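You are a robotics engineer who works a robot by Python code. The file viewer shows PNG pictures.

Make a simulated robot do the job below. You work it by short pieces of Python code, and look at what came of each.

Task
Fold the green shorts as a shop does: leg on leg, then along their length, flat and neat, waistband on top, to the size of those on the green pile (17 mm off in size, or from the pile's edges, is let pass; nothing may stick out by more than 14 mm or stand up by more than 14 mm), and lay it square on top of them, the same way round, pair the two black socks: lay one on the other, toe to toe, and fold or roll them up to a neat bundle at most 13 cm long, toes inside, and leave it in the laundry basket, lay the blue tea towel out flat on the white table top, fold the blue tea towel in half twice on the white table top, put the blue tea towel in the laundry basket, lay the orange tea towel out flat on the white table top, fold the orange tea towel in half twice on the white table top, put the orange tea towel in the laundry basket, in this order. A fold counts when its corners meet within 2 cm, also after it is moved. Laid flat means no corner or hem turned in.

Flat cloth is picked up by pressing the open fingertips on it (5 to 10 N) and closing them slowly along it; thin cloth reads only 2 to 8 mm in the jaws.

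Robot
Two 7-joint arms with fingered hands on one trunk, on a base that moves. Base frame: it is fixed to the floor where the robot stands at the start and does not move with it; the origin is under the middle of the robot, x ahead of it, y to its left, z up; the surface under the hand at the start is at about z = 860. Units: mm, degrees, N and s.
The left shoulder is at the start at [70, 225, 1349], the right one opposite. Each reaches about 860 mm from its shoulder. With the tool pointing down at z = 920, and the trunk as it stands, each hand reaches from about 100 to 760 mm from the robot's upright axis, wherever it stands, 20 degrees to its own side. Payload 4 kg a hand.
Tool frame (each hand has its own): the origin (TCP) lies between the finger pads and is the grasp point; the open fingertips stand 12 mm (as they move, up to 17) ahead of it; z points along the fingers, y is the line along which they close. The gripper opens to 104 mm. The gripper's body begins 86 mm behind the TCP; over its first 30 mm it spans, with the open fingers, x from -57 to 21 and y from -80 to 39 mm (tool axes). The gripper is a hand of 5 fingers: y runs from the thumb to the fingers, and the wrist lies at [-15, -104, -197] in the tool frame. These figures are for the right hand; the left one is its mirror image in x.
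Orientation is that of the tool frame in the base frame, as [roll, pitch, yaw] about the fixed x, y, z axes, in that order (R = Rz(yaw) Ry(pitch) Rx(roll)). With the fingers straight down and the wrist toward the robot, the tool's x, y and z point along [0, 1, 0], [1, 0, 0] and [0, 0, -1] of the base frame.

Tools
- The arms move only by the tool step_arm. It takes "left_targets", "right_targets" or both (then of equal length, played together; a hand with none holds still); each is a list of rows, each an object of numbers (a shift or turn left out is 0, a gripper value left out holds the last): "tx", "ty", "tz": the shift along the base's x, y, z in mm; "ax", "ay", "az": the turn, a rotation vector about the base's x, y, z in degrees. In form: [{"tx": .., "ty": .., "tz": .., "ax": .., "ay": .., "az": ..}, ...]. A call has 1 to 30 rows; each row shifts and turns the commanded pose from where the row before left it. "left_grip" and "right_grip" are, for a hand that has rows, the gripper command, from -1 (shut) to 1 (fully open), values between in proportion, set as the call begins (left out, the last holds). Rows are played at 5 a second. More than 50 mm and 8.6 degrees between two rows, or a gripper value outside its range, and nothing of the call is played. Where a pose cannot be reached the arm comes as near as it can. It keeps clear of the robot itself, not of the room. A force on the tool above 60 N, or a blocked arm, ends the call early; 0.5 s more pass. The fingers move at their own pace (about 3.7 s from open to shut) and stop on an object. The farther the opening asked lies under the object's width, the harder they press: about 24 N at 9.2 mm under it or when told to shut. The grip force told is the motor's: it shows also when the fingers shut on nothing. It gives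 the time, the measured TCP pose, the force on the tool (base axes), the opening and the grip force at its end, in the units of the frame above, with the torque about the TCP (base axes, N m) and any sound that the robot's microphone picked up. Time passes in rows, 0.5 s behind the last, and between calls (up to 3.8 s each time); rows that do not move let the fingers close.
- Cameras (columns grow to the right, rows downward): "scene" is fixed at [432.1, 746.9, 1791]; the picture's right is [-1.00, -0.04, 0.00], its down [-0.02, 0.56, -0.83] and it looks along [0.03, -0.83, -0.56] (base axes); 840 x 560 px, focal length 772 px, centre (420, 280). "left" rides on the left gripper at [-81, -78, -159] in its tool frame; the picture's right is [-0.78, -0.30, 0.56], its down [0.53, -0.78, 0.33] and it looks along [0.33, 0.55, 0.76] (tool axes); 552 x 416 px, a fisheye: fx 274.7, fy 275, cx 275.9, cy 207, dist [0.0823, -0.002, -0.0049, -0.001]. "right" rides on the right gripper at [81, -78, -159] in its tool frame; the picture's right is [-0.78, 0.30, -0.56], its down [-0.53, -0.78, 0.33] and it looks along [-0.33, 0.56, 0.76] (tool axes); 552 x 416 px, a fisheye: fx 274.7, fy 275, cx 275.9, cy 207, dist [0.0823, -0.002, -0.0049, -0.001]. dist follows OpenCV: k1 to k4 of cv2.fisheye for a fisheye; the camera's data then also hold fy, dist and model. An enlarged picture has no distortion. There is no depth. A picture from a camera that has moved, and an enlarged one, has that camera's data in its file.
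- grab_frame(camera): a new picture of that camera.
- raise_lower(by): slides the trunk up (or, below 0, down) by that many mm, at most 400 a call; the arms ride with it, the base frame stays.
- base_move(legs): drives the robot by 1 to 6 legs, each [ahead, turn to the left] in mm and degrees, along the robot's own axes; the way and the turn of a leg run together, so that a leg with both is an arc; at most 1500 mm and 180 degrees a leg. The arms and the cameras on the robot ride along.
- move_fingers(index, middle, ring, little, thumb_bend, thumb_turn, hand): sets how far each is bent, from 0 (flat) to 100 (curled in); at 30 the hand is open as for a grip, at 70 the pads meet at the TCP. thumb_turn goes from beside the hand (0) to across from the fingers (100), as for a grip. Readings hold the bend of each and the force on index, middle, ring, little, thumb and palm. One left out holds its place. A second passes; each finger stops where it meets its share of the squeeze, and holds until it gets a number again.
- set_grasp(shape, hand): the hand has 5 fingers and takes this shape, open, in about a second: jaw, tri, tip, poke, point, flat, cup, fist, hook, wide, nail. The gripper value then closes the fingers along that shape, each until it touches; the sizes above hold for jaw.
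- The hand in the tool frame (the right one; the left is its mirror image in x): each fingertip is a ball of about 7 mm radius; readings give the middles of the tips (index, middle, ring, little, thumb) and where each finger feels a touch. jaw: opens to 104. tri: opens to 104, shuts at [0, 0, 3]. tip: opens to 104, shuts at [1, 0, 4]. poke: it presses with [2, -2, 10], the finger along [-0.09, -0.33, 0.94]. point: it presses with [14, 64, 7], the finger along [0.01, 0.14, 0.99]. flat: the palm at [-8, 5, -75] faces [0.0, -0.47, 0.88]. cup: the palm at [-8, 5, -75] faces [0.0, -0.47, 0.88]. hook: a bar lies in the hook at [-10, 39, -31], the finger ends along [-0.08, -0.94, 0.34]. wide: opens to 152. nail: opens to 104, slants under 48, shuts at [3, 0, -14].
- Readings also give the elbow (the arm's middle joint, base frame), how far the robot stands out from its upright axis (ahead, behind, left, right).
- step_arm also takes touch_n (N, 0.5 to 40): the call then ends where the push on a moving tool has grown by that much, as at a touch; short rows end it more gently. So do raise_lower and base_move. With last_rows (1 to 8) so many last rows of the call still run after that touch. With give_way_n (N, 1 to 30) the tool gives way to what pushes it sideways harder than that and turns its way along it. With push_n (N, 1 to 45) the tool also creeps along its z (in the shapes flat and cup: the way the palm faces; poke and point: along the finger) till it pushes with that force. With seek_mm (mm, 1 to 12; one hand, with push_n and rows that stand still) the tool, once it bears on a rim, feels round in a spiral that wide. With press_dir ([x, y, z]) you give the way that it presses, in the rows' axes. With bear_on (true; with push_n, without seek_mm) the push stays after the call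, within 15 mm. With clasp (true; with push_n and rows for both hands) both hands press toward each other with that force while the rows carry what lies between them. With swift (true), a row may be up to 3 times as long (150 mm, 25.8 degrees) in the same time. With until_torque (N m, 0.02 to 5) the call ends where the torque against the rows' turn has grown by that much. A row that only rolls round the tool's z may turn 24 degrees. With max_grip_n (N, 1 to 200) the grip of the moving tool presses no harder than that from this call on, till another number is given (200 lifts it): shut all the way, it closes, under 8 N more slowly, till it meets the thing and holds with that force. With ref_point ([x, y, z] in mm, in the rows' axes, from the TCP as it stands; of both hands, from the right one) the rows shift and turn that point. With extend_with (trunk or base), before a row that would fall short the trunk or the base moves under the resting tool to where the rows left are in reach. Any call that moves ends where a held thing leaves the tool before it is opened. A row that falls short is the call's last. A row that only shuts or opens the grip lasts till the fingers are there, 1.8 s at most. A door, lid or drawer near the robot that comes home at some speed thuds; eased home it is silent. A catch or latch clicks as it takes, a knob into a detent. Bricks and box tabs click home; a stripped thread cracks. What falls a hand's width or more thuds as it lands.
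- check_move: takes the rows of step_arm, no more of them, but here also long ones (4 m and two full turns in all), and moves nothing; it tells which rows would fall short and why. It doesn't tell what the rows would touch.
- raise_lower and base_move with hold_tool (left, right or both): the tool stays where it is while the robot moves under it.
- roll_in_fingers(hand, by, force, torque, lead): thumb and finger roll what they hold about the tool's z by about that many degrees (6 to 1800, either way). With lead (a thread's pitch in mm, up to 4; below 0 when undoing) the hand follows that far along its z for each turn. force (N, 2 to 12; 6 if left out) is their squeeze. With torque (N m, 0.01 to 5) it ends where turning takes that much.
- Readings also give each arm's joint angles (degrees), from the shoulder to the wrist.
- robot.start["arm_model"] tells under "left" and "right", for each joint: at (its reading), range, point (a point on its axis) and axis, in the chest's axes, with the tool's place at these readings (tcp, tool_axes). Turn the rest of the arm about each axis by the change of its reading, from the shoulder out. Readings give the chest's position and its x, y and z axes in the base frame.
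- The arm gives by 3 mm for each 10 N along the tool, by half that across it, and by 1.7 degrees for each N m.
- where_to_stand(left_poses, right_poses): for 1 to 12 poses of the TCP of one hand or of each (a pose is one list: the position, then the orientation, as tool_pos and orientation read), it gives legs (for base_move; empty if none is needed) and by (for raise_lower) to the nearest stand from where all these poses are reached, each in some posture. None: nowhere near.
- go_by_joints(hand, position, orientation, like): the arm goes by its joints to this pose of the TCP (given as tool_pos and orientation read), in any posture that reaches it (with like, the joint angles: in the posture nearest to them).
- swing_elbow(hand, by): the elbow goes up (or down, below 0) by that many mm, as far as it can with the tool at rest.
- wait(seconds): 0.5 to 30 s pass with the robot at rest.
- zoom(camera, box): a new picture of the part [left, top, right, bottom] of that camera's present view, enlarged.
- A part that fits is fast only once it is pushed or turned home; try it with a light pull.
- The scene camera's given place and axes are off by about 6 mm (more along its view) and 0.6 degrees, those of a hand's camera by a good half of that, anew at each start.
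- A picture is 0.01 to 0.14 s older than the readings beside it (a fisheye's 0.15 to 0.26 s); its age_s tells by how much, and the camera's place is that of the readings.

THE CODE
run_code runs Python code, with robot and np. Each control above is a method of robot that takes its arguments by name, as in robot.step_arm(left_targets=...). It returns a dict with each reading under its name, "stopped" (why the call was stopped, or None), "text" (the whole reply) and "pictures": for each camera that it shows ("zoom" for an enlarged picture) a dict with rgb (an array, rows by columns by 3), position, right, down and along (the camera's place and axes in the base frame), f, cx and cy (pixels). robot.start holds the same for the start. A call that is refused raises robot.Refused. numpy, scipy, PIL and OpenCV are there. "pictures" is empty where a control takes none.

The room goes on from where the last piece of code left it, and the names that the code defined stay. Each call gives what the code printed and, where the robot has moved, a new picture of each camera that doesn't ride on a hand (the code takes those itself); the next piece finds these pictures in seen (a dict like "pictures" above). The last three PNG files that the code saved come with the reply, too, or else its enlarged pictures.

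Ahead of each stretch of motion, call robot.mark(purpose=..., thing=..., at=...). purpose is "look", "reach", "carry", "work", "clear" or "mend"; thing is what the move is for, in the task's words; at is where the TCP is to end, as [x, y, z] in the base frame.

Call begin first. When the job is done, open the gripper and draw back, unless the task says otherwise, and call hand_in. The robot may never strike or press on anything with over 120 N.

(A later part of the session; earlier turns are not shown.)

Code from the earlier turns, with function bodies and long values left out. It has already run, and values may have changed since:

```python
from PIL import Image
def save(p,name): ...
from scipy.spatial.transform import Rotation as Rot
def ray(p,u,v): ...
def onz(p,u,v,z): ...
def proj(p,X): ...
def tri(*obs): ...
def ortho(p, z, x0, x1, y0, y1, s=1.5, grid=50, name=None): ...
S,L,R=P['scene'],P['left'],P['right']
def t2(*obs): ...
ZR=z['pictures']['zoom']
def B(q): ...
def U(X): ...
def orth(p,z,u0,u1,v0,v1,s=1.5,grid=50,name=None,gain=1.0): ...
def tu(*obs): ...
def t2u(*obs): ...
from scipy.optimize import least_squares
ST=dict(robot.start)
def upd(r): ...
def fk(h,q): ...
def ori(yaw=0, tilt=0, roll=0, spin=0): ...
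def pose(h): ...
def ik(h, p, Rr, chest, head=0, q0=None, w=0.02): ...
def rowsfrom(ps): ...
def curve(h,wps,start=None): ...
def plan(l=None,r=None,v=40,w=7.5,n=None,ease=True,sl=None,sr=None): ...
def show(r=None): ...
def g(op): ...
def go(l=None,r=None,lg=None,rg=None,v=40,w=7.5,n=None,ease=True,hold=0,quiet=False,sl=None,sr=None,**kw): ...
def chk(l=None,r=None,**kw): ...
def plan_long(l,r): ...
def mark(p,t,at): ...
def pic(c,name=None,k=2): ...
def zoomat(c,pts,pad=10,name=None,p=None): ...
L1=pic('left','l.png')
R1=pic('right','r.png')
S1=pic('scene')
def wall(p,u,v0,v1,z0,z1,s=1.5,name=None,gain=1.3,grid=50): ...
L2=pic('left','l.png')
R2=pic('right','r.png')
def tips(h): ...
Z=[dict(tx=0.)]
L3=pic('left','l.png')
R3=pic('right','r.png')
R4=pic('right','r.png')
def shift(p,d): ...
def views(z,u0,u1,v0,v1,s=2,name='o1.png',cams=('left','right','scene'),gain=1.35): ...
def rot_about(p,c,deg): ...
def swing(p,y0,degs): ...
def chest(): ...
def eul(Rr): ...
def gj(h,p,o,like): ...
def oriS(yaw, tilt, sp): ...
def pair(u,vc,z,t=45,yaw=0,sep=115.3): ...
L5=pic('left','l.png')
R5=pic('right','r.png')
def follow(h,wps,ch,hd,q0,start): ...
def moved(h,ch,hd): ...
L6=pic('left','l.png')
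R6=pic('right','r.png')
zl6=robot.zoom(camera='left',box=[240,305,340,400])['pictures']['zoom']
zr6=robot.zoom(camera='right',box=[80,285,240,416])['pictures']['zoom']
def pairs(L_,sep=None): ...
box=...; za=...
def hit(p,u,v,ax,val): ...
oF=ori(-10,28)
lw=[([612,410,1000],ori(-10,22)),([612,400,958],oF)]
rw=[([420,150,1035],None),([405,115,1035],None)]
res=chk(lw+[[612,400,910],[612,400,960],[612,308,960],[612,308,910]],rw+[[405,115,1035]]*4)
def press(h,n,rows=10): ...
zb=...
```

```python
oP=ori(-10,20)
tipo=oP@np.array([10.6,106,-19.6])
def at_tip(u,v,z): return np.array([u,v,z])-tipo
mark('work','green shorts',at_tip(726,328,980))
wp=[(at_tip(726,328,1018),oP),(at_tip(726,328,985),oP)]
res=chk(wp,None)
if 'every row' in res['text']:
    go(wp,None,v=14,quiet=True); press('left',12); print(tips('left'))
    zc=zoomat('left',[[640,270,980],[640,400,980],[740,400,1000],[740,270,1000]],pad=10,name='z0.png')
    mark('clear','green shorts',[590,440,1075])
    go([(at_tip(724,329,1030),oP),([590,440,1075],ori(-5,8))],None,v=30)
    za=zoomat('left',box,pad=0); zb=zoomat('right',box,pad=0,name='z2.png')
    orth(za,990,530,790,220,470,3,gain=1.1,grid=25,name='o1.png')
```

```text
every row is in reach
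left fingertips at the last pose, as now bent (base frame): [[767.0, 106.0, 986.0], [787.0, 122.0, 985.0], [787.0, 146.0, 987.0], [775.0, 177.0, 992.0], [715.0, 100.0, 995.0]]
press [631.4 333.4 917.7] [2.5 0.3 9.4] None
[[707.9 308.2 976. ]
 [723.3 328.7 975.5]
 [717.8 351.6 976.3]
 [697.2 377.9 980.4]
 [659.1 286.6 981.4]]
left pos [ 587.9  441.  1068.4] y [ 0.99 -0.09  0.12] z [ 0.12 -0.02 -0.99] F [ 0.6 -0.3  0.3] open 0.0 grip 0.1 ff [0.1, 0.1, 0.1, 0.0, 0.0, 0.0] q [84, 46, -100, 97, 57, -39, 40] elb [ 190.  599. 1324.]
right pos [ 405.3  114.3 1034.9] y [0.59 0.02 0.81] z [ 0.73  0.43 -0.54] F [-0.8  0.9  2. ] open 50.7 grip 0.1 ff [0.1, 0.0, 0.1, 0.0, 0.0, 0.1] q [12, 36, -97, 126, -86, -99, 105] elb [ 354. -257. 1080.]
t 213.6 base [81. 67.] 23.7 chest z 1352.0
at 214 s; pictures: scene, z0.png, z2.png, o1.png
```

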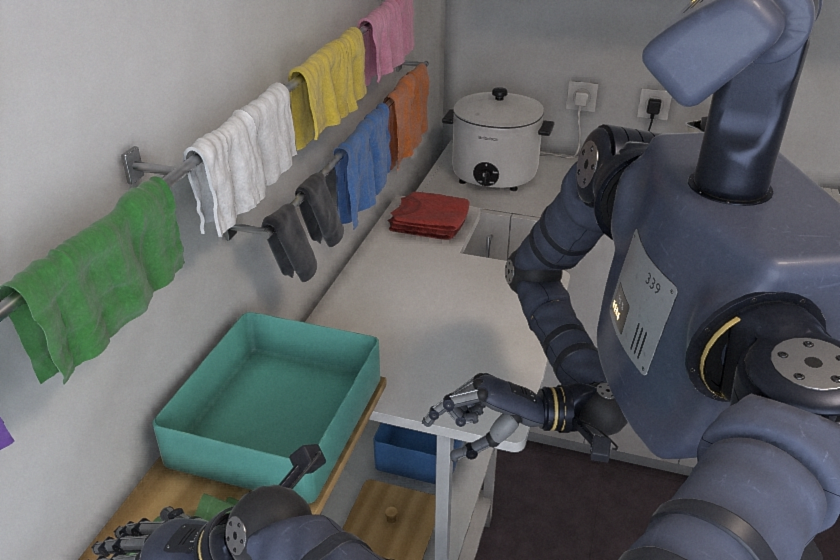

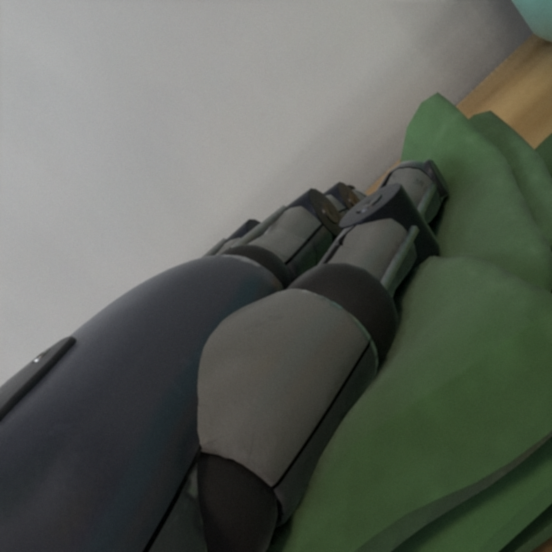

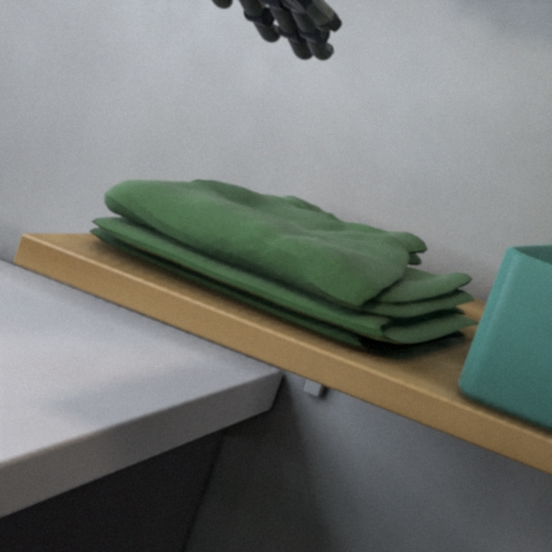

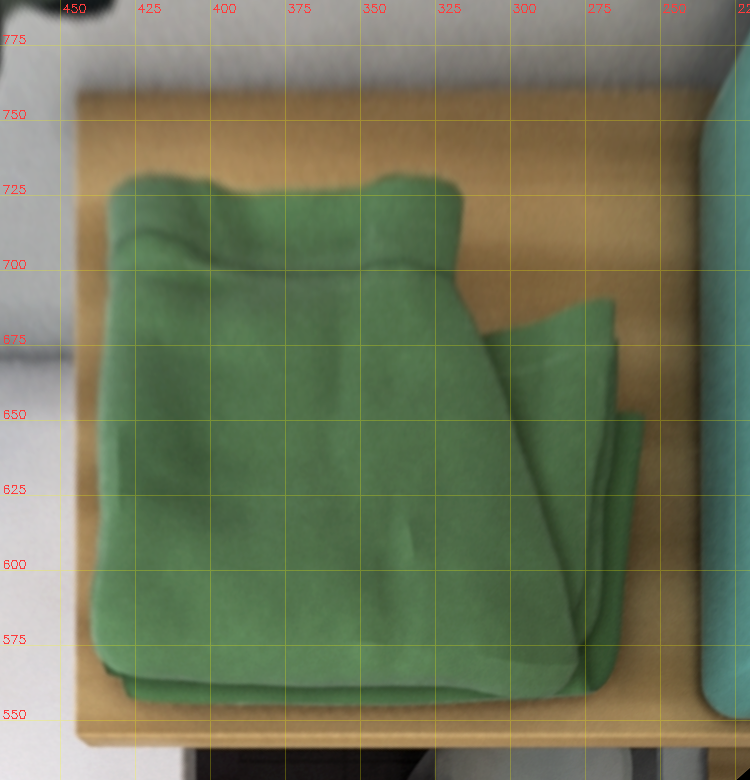

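```python
za=zoomat('left',[[560,240,970],[560,330,970],[710,330,990],[710,240,970]],pad=3,name='z1.png')
zb=zoomat('right',[[560,240,960],[560,300,960],[700,300,1000],[700,235,970]],pad=2,name='z2.png')
zl_=zoomat('left',[[550,400,970],[550,455,950],[740,455,990],[740,400,990]],pad=3,name='z3.png')
```

```text
at 214 s; pictures: z1.png, z2.png, z3.png
```

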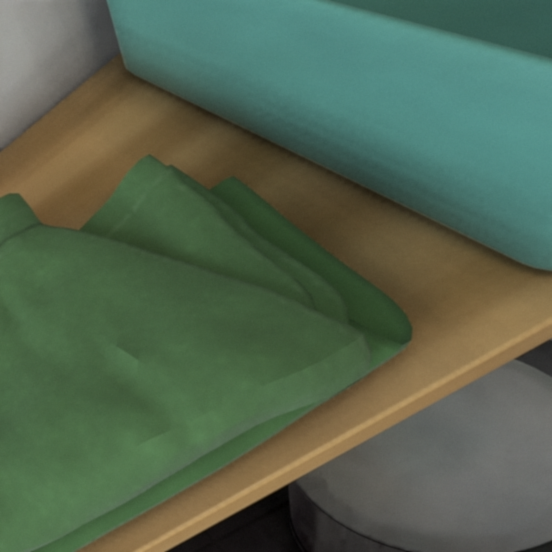

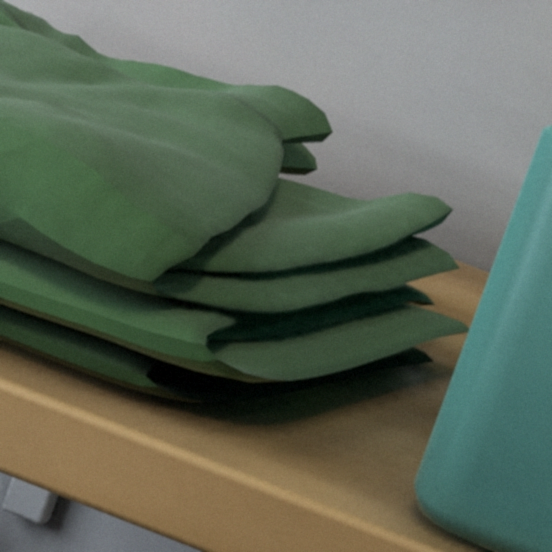

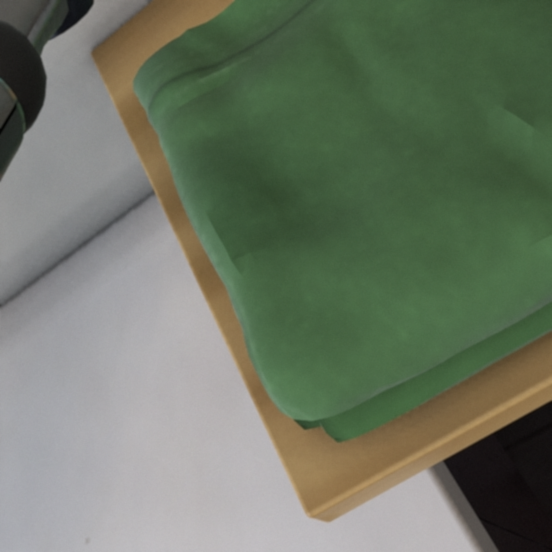

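```python
print('my upper hem',tu((za,152,156),(zb,452,209)))
print('my lower hem',tu((za,173,166),(zb,459,266)))
print('pile hem',tu((za,234,177),(zb,469,328)))
print('pile fold R',tu((za,412,338),(zb,250,381)))
print('my fold R',tu((za,370,358),(zb,155,279)))
print('my left edge',[U(onz(zl_,u,v,986)).round()[:2].tolist() for u,v in[(134,85),(175,185),(228,290),(255,378),(285,415)]])
print('pile fold L',U(onz(zl_,338,442,973)).round(),'lower',U(onz(zl_,305,429,961)).round(),'shelf',U(onz(zl_,309,514,952)).round(),U(onz(zl_,93,53,952)).round())
```

```text
my upper hem (array([689.5, 263.8, 987.9]), [0.3, 0.3])
my lower hem (array([688.7, 256.2, 973.9]), [0.3, 0.3])
pile hem (array([669.6, 241.9, 963.6]), [0.1, 0.1])
pile fold R (array([570.3, 256. , 960.2]), [1.2, 1.2])
my fold R (array([565. , 277.8, 976.1]), [1.1, 1.1])
my left edge [[728.0, 434.0], [670.0, 438.0], [619.0, 437.0], [588.0, 442.0], [573.0, 439.0]]
pile fold L [563. 431. 973.] lower [575. 442. 961.] shelf [555. 457. 952.] [804. 456. 952.]
at 214 s; pictures: none, as the robot has not moved
```

```python
oF=ori(-8,28)
mark('work','green shorts',[635,352,927])
wp=[([630,375,985],ori(-8,25)),([635,362,945],oF),([635,362,927],oF)]
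res=chk(wp,None)
if 'every row' in res['text']:
    go(wp,None,v=22)
    go([[635,351.5,927]],None,n=5,ease=False)
    mark('clear','green shorts',[590,440,1070])
    go([[635,351.5,975],([588,441,1068],ori(-5,7))],None,v=30)
    za=zoomat('left',[[560,240,970],[560,330,970],[710,330,990],[710,240,970]],pad=3)
    zb=zoomat('right',[[560,240,960],[560,300,960],[700,300,1000],[700,235,970]],pad=2,name='z2.png')
    zt=zoomat('left',box,pad=0); zoomat('right',box,pad=0,name='z1.png')
    orth(zt,988,530,790,220,470,3,gain=1.1,grid=25,name='o1.png')
```

```text
every row is in reach
left fingertips at the last pose, as now bent (base frame): [[772.0, 138.0, 994.0], [792.0, 155.0, 994.0], [791.0, 179.0, 995.0], [777.0, 209.0, 994.0], [719.0, 131.0, 996.0]]
left pos [635.3 361.7 927.3] y [ 0.87 -0.13  0.47] z [ 0.46 -0.06 -0.88] F [1.3 0.4 2.6] open 0.0 grip 0.0 ff [0.1, 0.0, 0.0, 0.0, 0.0, 0.1] q [46, 32, -78, 82, -7, -21, 68] elb [ 187.  527. 1150.]
right pos [ 405.5  114.2 1034.8] y [0.59 0.01 0.81] z [ 0.73  0.43 -0.54] F [-1.5  0.9  2.5] open 50.7 grip 0.1 ff [0.1, 0.0, 0.1, 0.1, 0.0, 0.0] q [12, 36, -97, 127, -86, -99, 104] elb [ 355. -256. 1078.]
t 216.1 base [81. 67.] 23.7 chest z 1349.3
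left pos [634.7 351.5 927.1] y [ 0.87 -0.12  0.47] z [ 0.46 -0.06 -0.88] F [0.5 1.9 0.8] open 0.0 grip 0.0 ff [0.0, 0.0, 0.1, 0.0, 0.0, 0.0] q [46, 31, -77, 83, -7, -22, 68] elb [ 189.  524. 1147.]
right pos [ 405.5  114.3 1034.8] y [0.59 0.01 0.81] z [ 0.73  0.43 -0.54] F [-1.5  0.9  2.5] open 50.7 grip 0.0 ff [0.1, 0.0, 0.0, 0.0, 0.0, 0.0] q [12, 36, -97, 127, -86, -99, 104] elb [ 355. -256. 1078.]
t 217.5 base [81. 67.] 23.7 chest z 1349.3
left pos [ 588.1  441.3 1067.9] y [ 0.99 -0.08  0.13] z [ 0.12 -0.01 -0.99] F [ 1.5 -0.7  0.1] open 0.0 grip 0.0 ff [0.0, 0.1, 0.1, 0.0, 0.0, 0.0] q [82, 46, -97, 98, 56, -40, 40] elb [ 187.  600. 1315.]
right pos [ 405.5  114.4 1034.8] y [0.59 0.01 0.81] z [ 0.73  0.43 -0.54] F [-1.2  1.   2. ] open 50.7 grip 0.2 ff [0.0, 0.1, 0.1, 0.0, 0.0, 0.0] q [12, 36, -97, 127, -86, -99, 104] elb [ 355. -256. 1078.]
t 219.6 base [81. 67.] 23.7 chest z 1349.4
at 220 s; pictures: scene, z2.png, z1.png, o1.png
```

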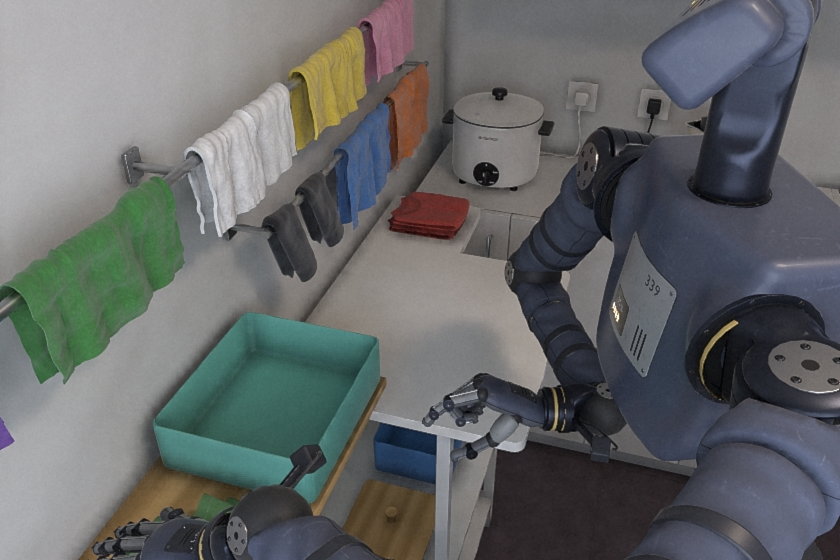

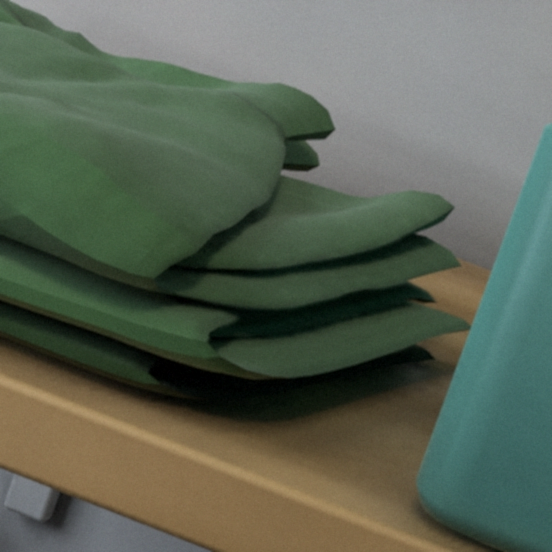

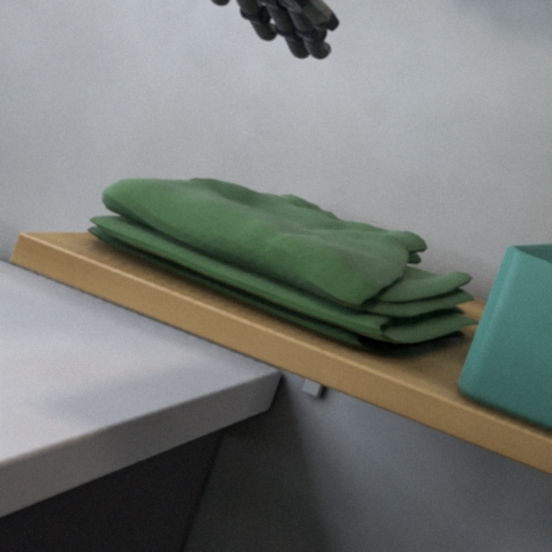

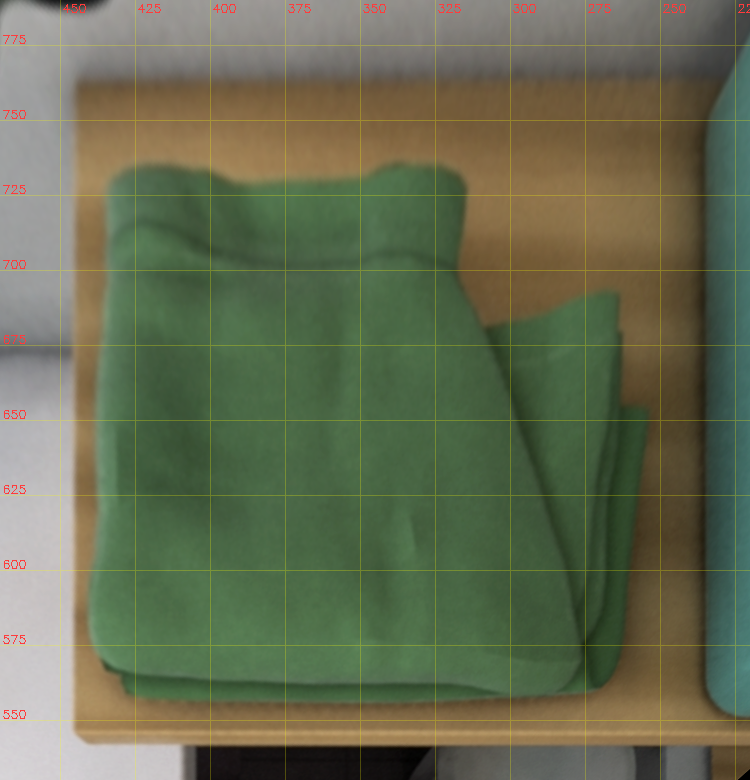

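```python
r=upd(robot.set_grasp(shape='jaw',hand='left'))
oJ=ori(-3,0)
mark('work','green shorts',[648,345,990])
wp=[([645,365,1030],oJ),([648,356,992],oJ)]
res=chk(wp,None)
if 'every row' in res['text']:
    go(wp,None,v=22,lg=1,quiet=True)
    f0=U(ST['left_ft_force']); press('left',4,6); print(tips('left'))
    p=pose('left')[0]
    go([p+[0,-11,0]],None,n=6,ease=False)
    zb=zoomat('right',[[560,240,960],[560,300,960],[700,300,1000],[700,235,970]],pad=2,name='z2.png'); zoomat('right',box,pad=0,name='z1.png')
```

```text
every row is in reach
left fingertips at the last pose, as now bent (base frame): [[774.0, 145.0, 990.0], [783.0, 161.0, 988.0], [787.0, 177.0, 992.0], [792.0, 193.0, 1014.0], [666.0, 179.0, 988.0]]
press [647.8 356.4 989.3] [ 0.3 -0.3  3.1] None
[[ 704.4  347.5  986.4]
 [ 707.1  363.5  985.3]
 [ 708.   381.   988.7]
 [ 705.9  396.2 1007. ]
 [ 589.   359.4  988.3]]
left pos [647.3 345.5 989.5] y [ 1.   -0.06 -0.01] z [-0.01  0.   -1.  ] F [1.2 2.1 2. ] open 93.0 grip 0.1 ff [0.0, 0.0, 0.0, 0.1, 0.1, 0.0] q [77, 22, -99, 78, 55, -45, 45] elb [ 290.  519. 1275.]
right pos [ 405.4  114.3 1034.9] y [0.59 0.01 0.81] z [ 0.73  0.43 -0.54] F [-1.8  1.5  2.2] open 50.7 grip 0.1 ff [0.1, 0.0, 0.0, 0.0, 0.1, 0.1] q [12, 36, -97, 127, -86, -99, 104] elb [ 355. -256. 1076.]
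t 226.2 base [81. 67.] 23.7 chest z 1347.5
at 227 s; pictures: scene, z2.png, z1.png
```

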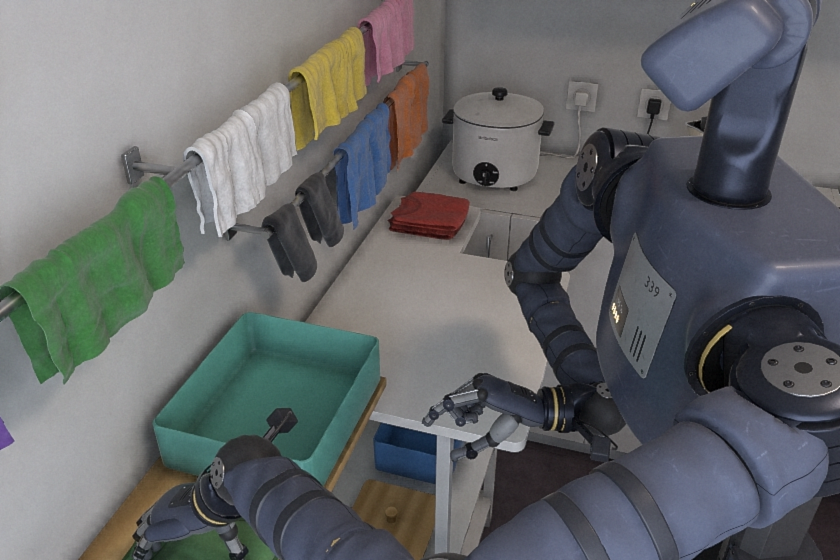

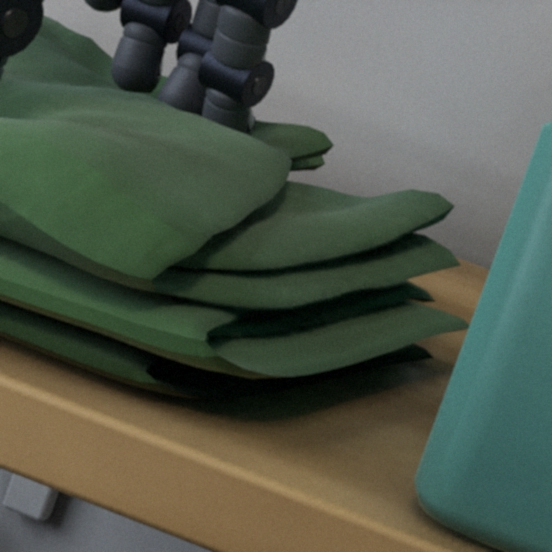

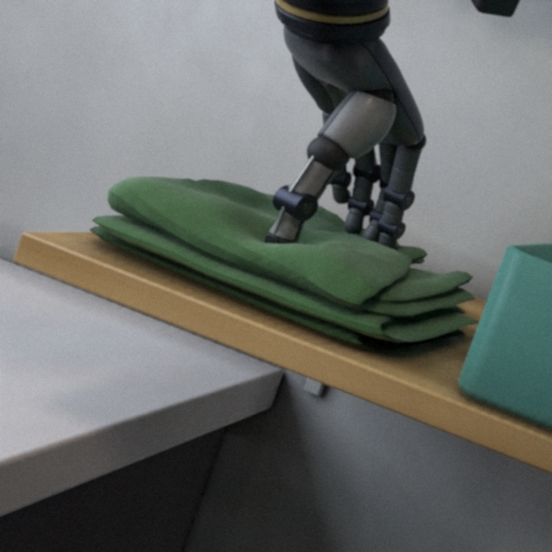

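```python
mark('clear','green shorts',[588,441,1068])
go([([647,346,1025],oJ),([588,441,1068],ori(-5,7))],None,v=30)
zb=zoomat('right',[[560,240,960],[560,300,960],[700,300,1000],[700,235,970]],pad=2,name='z2.png')
zt=zoomat('left',box,pad=0); zr_=zoomat('right',box,pad=0,name='z1.png')
orth(zt,988,530,790,220,470,3,gain=1.1,grid=25,name='o1.png')
```

```text
left pos [ 588.   440.8 1067.6] y [ 0.99 -0.08  0.12] z [ 0.12 -0.01 -0.99] F [ 0.7 -1.3  2. ] open 95.5 grip 0.0 ff [0.0, 0.0, 0.1, 0.1, 0.0, 0.1] q [83, 46, -98, 98, 56, -40, 40] elb [ 189.  599. 1316.]
right pos [ 405.4  114.4 1034.8] y [0.59 0.02 0.81] z [ 0.73  0.43 -0.54] F [-1.8  1.6  2.2] open 50.7 grip 0.1 ff [0.0, 0.1, 0.0, 0.0, 0.0, 0.1] q [12, 36, -97, 127, -86, -99, 104] elb [ 355. -256. 1078.]
t 228.9 base [81. 67.] 23.7 chest z 1349.3
at 230 s; pictures: scene, z2.png, z1.png, o1.png
```

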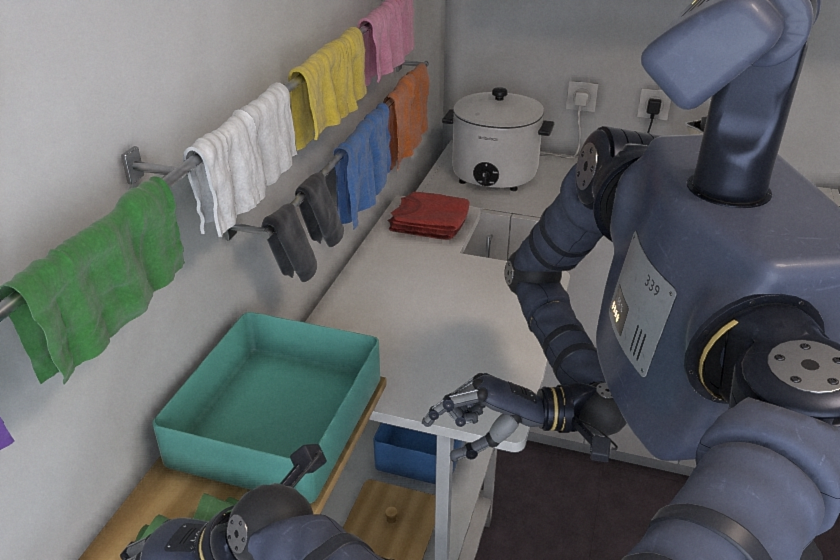

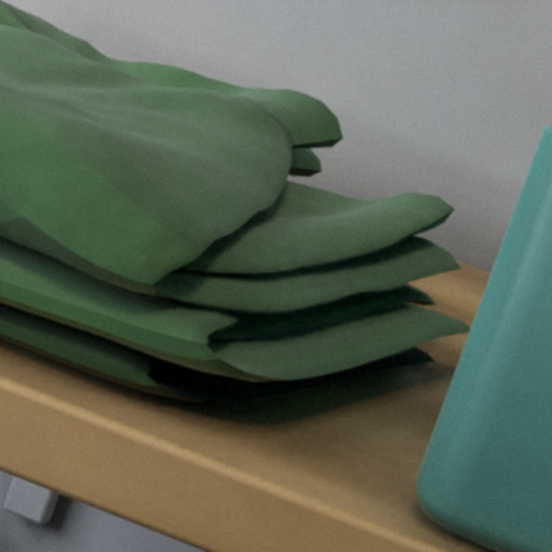

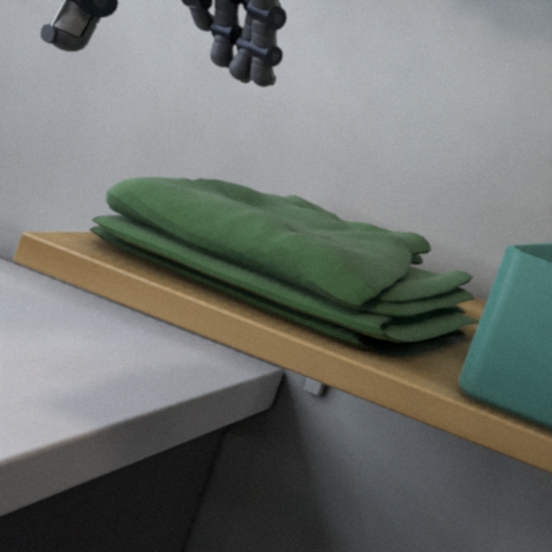

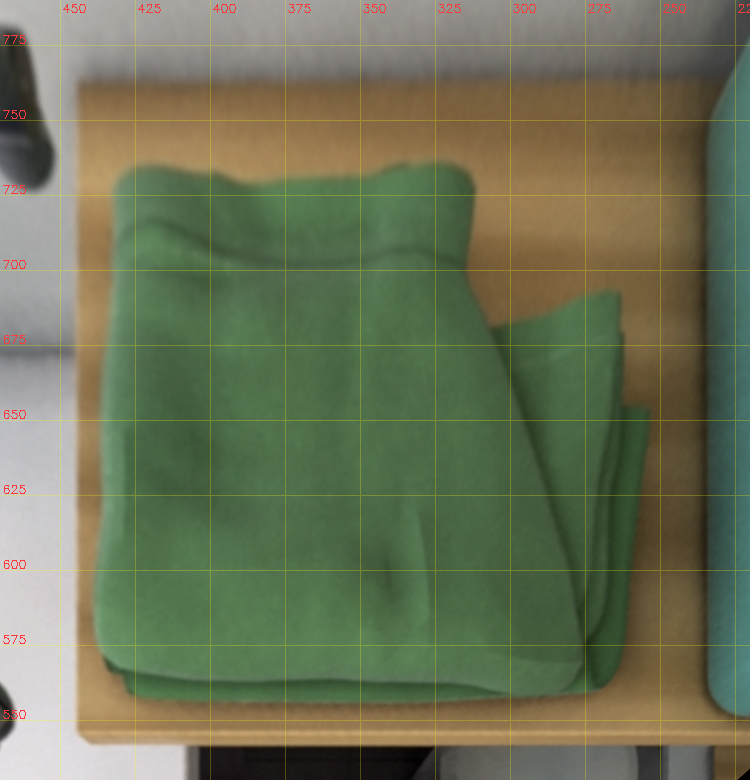

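```python
def rel(a,l,z,yaw,tilt,sp=0):
    ch,hd=chest(); D=Rot.from_euler('z',hd,degrees=True)
    return (np.array([ch[0],ch[1],0])+D.apply([a,l,z]),oriS(hd+yaw,tilt,sp))
lw=[rel(440,170,1120,-15,40,-10)]; rw=[rel(440,-150,1120,10,50,15)]
res=chk(lw,rw)
if 'every row' in res['text']:
    mark('reach','black socks',[480,-150,1120])
    go(lw,rw)
    r=upd(robot.base_move(legs=[[0,57],[-372,0],[0,-81]])); show(r)
    L7=pic('left','l.png');R7=pic('right','r.png')
```

```text
every row is in reach
left fingertips at the last pose, as now bent (base frame): [[550.0, 261.0, 1157.0], [555.0, 277.0, 1153.0], [557.0, 294.0, 1154.0], [547.0, 313.0, 1164.0], [462.0, 277.0, 1081.0]]
right fingertips at the last pose, as now bent (base frame): [[573.0, -36.0, 1142.0], [523.0, -74.0, 1145.0], [524.0, -94.0, 1145.0], [525.0, -106.0, 1146.0], [532.0, -50.0, 1092.0]]
left pos [ 414.   397.9 1119.8] y [0.75 0.12 0.65] z [ 0.65 -0.07 -0.75] F [2.3 2.7 0.1] open 95.5 grip 0.0 ff [0.0, 0.1, 0.1, 0.0, 0.1, 0.1] q [42, 78, -81, 143, -33, -45, 105] elb [ -14.  617. 1284.]
right pos [ 543.   104.  1120.8] y [0.54 0.36 0.76] z [ 0.47  0.63 -0.62] F [-0.5  2.1  2.5] open 50.7 grip 0.0 ff [0.1, 0.1, 0.0, 0.0, 0.0, 0.1] q [41, 72, -88, 140, -54, -53, 117] elb [ 429. -362. 1255.]
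t 233.6 base [81. 67.] 23.6 chest z 1348.3
left pos [ 457.5 -136.1 1119.6] y [ 0.74 -0.21  0.64] z [ 0.56 -0.34 -0.76] F [2.2 0.3 1.5] open 95.5 grip 0.1 ff [0.1, 0.0, 0.1, 0.0, 0.0, 0.0] q [42, 78, -80, 143, -32, -44, 105] elb [ 157.  241. 1285.]
right pos [ 453.3 -456.9 1120. ] y [0.63 0.1  0.77] z [ 0.69  0.38 -0.62] F [0.5 0.9 2.1] open 50.7 grip 0.0 ff [0.0, 0.1, 0.0, 0.0, 0.1, 0.0] q [40, 71, -87, 140, -54, -53, 118] elb [ 156. -834. 1254.]
t 241.9 base [  16. -296.] -1.1 chest z 1348.3
at 243 s; pictures: scene, l.png, r.png
```

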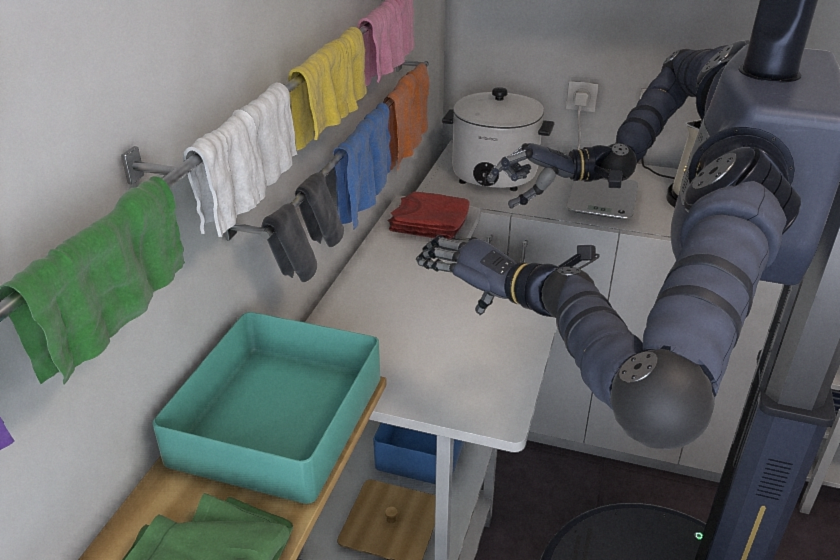

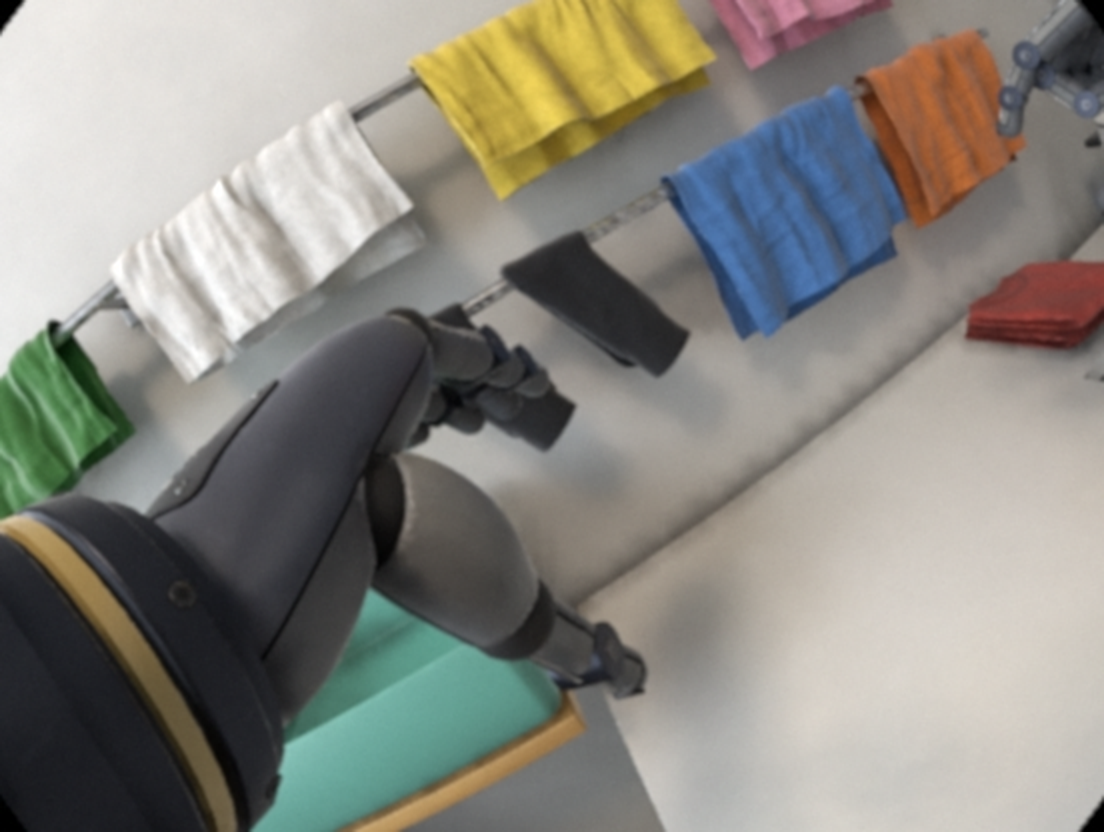

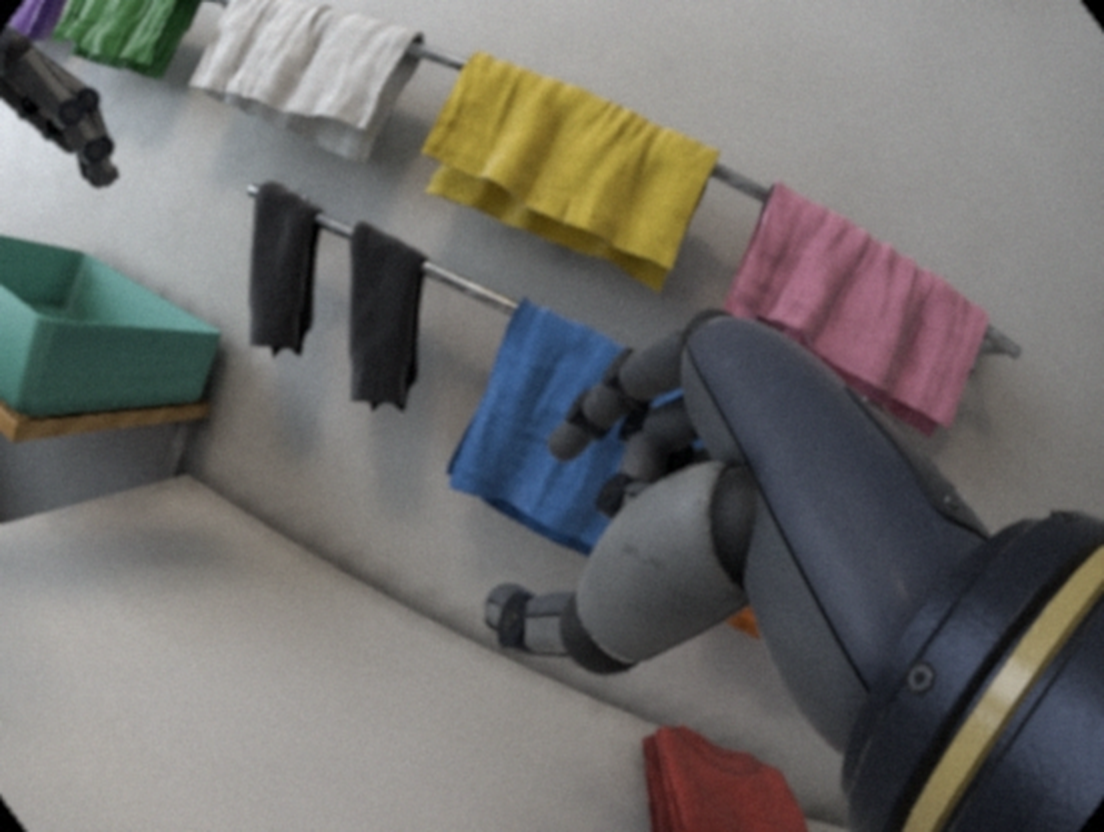

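```python
def bright(p,name,gam=0.5):
    Image.fromarray((255*(p['rgb']/255.)**gam).astype(np.uint8)).save(name)
sb=[[750,-60,1210],[750,-320,1210],[750,-320,1015],[750,-60,1015]]
sl=zoomat('left',[[750,-180,1210],[750,-320,1210],[750,-320,1015],[750,-120,1015]],pad=2); bright(sl,'z1.png')
sr=zoomat('right',sb,pad=2); bright(sr,'z2.png')
ss=robot.zoom(camera='scene',box=[225,160,375,290])['pictures']['zoom']; bright(ss,'z3.png')
```

```text
at 245 s; pictures: z1.png, z2.png, z3.png
```

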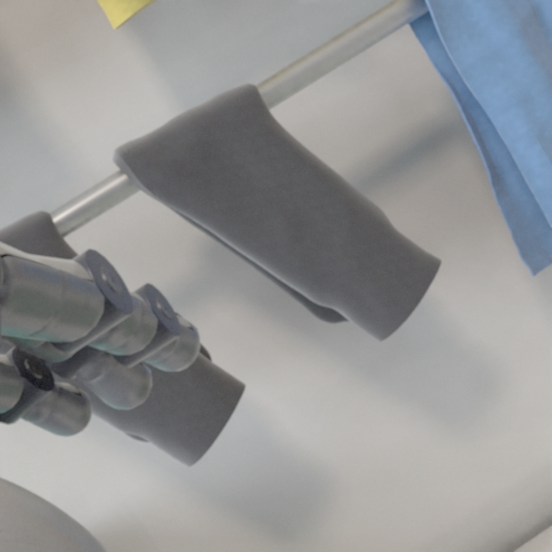

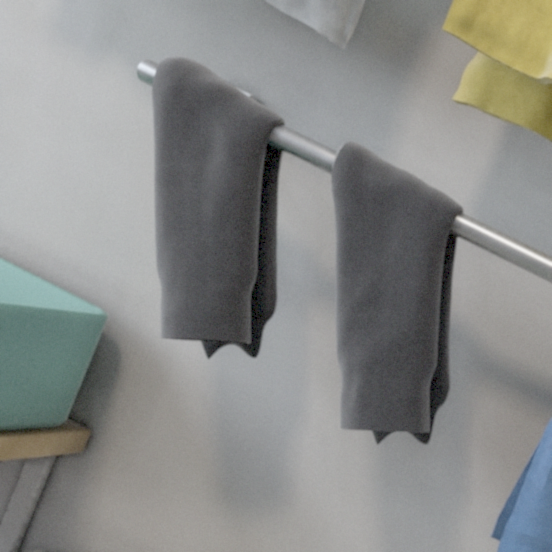

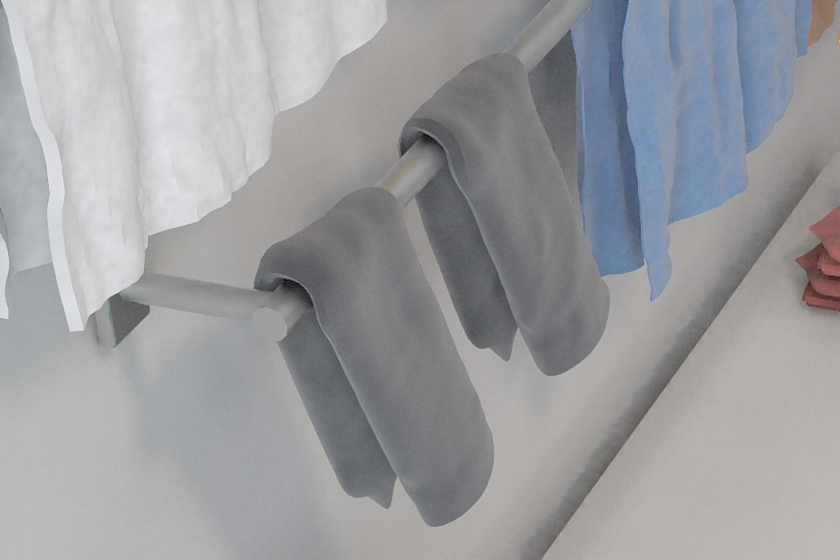

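```python
print('s2 cuff L',tu((sl,382,340),(sr,342,429)),'R',tu((sl,441,261),(sr,430,432)))
print('s1 cuff L',tu((sl,191,465),(sr,163,338)),'R',tu((sl,245,386),(sr,251,343)))
print('s2 top L',tu((sl,115,155),(sr,340,150)),'R',tu((sl,255,87),(sr,462,212)))
print('s1 top R',tu((sl,47,212),(sr,283,123)))
print('rail end',tu((sr,141,68),(ss,268,324)), 'rail at s2',tu((sl,125,182),(sr,334,162)),tu((sl,265,97),(sr,460,226)))
print('toe spike s2',tu((sr,379,444),(ss,508,361)),'s1',tu((sr,209,358),(ss,388,509)))
print('cuffL w scene',tu((sl,382,340),(sr,342,429),(ss,553,376)),tu((sl,191,465),(sr,163,338),(ss,435,526)))
im=np.hstack([wall(sr,742,-340,-40,1000,1230,3,gain=2.2,grid=25),wall(sl,742,-340,-40,1000,1230,3,gain=2.2,grid=25)]); Image.fromarray(im).save('w.png')
```

```text
s2 cuff L (array([ 724.1, -267.1, 1054.1]), [0.5, 0.5]) R (array([ 725.1, -314.3, 1074. ]), [2.2, 2.2])
s1 cuff L (array([ 720.4, -149.9, 1055.3]), [0.7, 0.7]) R (array([ 728. , -194.7, 1073.4]), [1.7, 1.7])
s2 top L (array([ 728.3, -198.3, 1199.9]), [1.3, 1.3]) R (array([ 734.2, -275.1, 1195.8]), [2.0, 2.0])
s1 top R (array([ 734.3, -157.3, 1197. ]), [1.6, 1.6])
rail end (array([ 751. ,  -53.9, 1193.7]), [2.4, 2.4]) rail at s2 (array([ 730.7, -196.3, 1189.7]), [1.5, 1.5]) (array([ 734.9, -277.2, 1188.7]), [1.5, 1.5])
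toe spike s2 (array([ 769.4, -276.2, 1047.4]), [2.4, 2.4]) s1 (array([ 767.1, -154. , 1048.5]), [2.7, 2.7])
cuffL w scene (array([ 740. , -266.1, 1051.2]), [5.7, 4.9, 4.6]) (array([ 738.3, -145.1, 1051.9]), [5.9, 5.7, 4.8])
at 245 s; pictures: w.png
```

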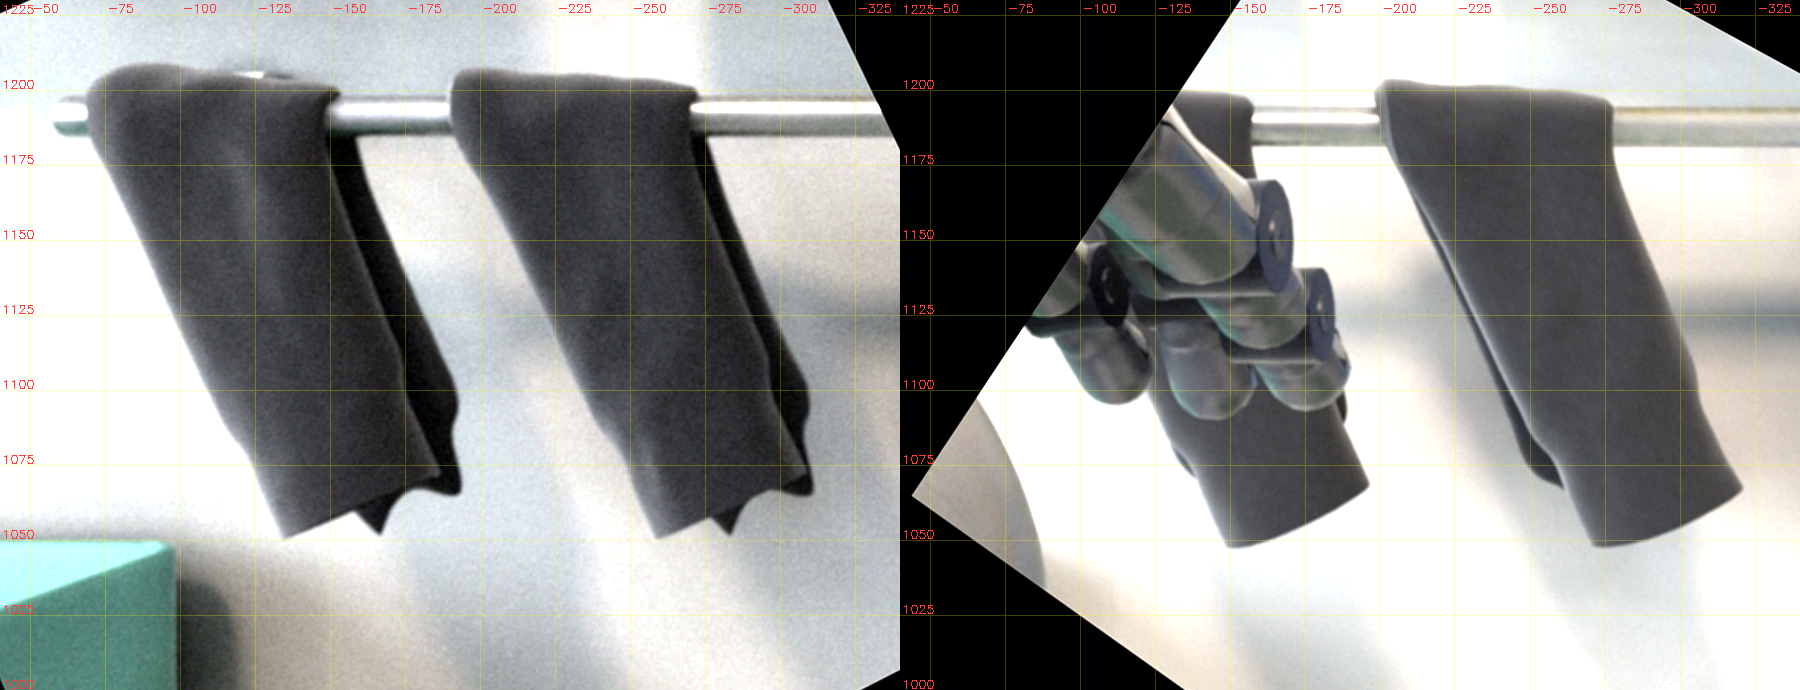

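```python
views_={'S':('s',S),'S1':('s',S1),'L':('l',L),'L1':('l',L1),'L2':('l',L2),'L3':('l',L3),'L5':('l',L5),'L6':('l',L6),'L7':('l',L7),'R':('r',R),'R1':('r',R1),'R2':('r',R2),'R3':('r',R3),'R4':('r',R4),'R5':('r',R5),'R6':('r',R6),'R7':('r',R7),'sl':('l',sl),'sr':('r',sr),'ss':('s',ss),'zl6':('l',zl6),'zr6':('r',zr6),'ZR':('r',ZR),'zl_':('l',zl_)}
OB={
'bfl':[('S',710,457),('R',495,383),('L1',610,324),('R1',175,66),('L7',768,336),('R7',450,486),('R3',950,199),('R2',972,178),('R4',1030,388),('ss',653*2,301*2)],
'bbl':[('R2',916,181),('R3',899,204),('R4',940,380),('L7',742,338)],
'ofl':[('L1',826,167),('R1',349,174),('L7',921,226),('S',795,340)],
'yfl':[('S',631,280),('R',515,112),('R7',422,151),('L7',483,165)],
'shelfR':[('S',770,757),('L',891,410),('R',170,293)],
'shelfL':[('zl6',188,816),('zr6',278,166),('ZR',214,652),('zl_',618,1028)],
'inner':[('S1',928,508),('L1',920,375),('R1',235,331)],
'crotch':[('S',848,668),('R',303,470),('L1',681,535),('L2',623,176),('R2',306,166),('R1',41,202)],
'seam':[('S',887,594),('R',384,551),('L1',781,473),('L2',811,38),('R2',531,320)],
'wfar':[('R',470,509),('L1',762,365),('R1',200,212),('R2',657,231),('S',797,538)],
'hfar':[('R',358,311),('L1',546,442),('R1',89,81),('L',931,238),('L2',421,143)],
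'hin':[('S',838,745),('L',1015,420),('R',222,412),('L1',605,601),('L2',476,320),('R2',80,60)],
'hnear':[('R',100,512),('L1',657,744),('L',1072,596)],
'sink':[('L5',338,792),('R5',88,523)],
'c2L':[('sl',764,680),('sr',684,858)],'c1L':[('sl',382,930),('sr',326,676)],
'sp2':[('sr',758,888),('ss',1016,722)],'sp1':[('sr',418,716),('ss',776,1018)],
'rend':[('sr',282,136),('ss',536,648)],
}
def corr(p,c,x):
    i='slr'.index(c)*6; Mx=np.array([p['right'],p['down'],p['along']]).T
    q=dict(p); q['position']=np.array(p['position'])+Mx@x[i:i+3]; M2=Mx@Rot.from_rotvec(np.radians(x[i+3:i+6])).as_matrix()
    q['right'],q['down'],q['along']=M2.T; return q
names=list(OB); 
def off(v): return .5 if v in('S','S1') or len(v)<=2 and v[0] in 'LR' else .5
X0=np.array([tri(*[(views_[v][1],u/2-.25,w_/2-.25) for v,u,w_ in OB[n]])[0] for n in names])
def res_(x):
    out=[]
    cam={v:corr(p,c,x) for v,(c,p) in views_.items()}
    for k,n in enumerate(names):
        X=x[18+3*k:21+3*k]
        for v,u,w_ in OB[n]:
            e=proj(cam[v],X)-[u/2-.25,w_/2-.25]; s=1.0 if v in('S','S1') else (0.8 if cam[v].get('model') else 2.0)
            out+=list(e/s)
    pri=np.r_[6,6,10,.6,.6,.6,[3.3]*3,[.33]*3,[3.3]*3,[.33]*3]
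    return np.r_[out,x[:18]/pri]
s=least_squares(res_,np.r_[np.zeros(18),X0.ravel()],loss='soft_l1')
CAL=s.x[:18]; print(CAL.reshape(3,6).round(2), 'rms',np.sqrt(np.mean(res_(s.x)**2)), np.sqrt(np.mean(res_(np.r_[np.zeros(18),X0.ravel()])**2)))
for k,n in enumerate(names): print(n,U(s.x[18+3*k:21+3*k]).round(1))
```

```text
[[ 3.67  6.31  0.2   0.25  0.5  -0.08]
 [-6.   -0.38 -4.81 -0.23  0.2   0.13]
 [-0.35 -9.65  3.87 -0.64 -0.19 -0.61]] rms 20.57587061638412 43.22441320956009
bfl [ 637.  -474.8 1046.5]
bbl [ 761.8 -588.9 1011.6]
ofl [ 728.1 -641.1 1037. ]
yfl [ 722.1 -224.7 1283.7]
shelfR [554.7 -68.2 951.1]
shelfL [556.6 465.6 942.8]
inner [ 566.  -620.1  866.2]
crotch [ 559.6 -302.8  868.4]
seam [ 558.9 -434.6  871. ]
wfar [ 675.4 -481.8  880.8]
hfar [ 759.5 -191.8  875.7]
hin [ 532.7 -188.8  873.9]
hnear [ 360.1 -187.6  877.8]
sink [-229.9  542.8  799.3]
c2L [ 726.8 -264.2 1054.6]
c1L [ 726.4 -145.2 1054.3]
sp2 [ 753.1 -278.8 1051.2]
sp1 [ 753.2 -159.5 1050. ]
rend [ 740.1  -62.  1191.3]
at 245 s; pictures: none, as the robot has not moved
```

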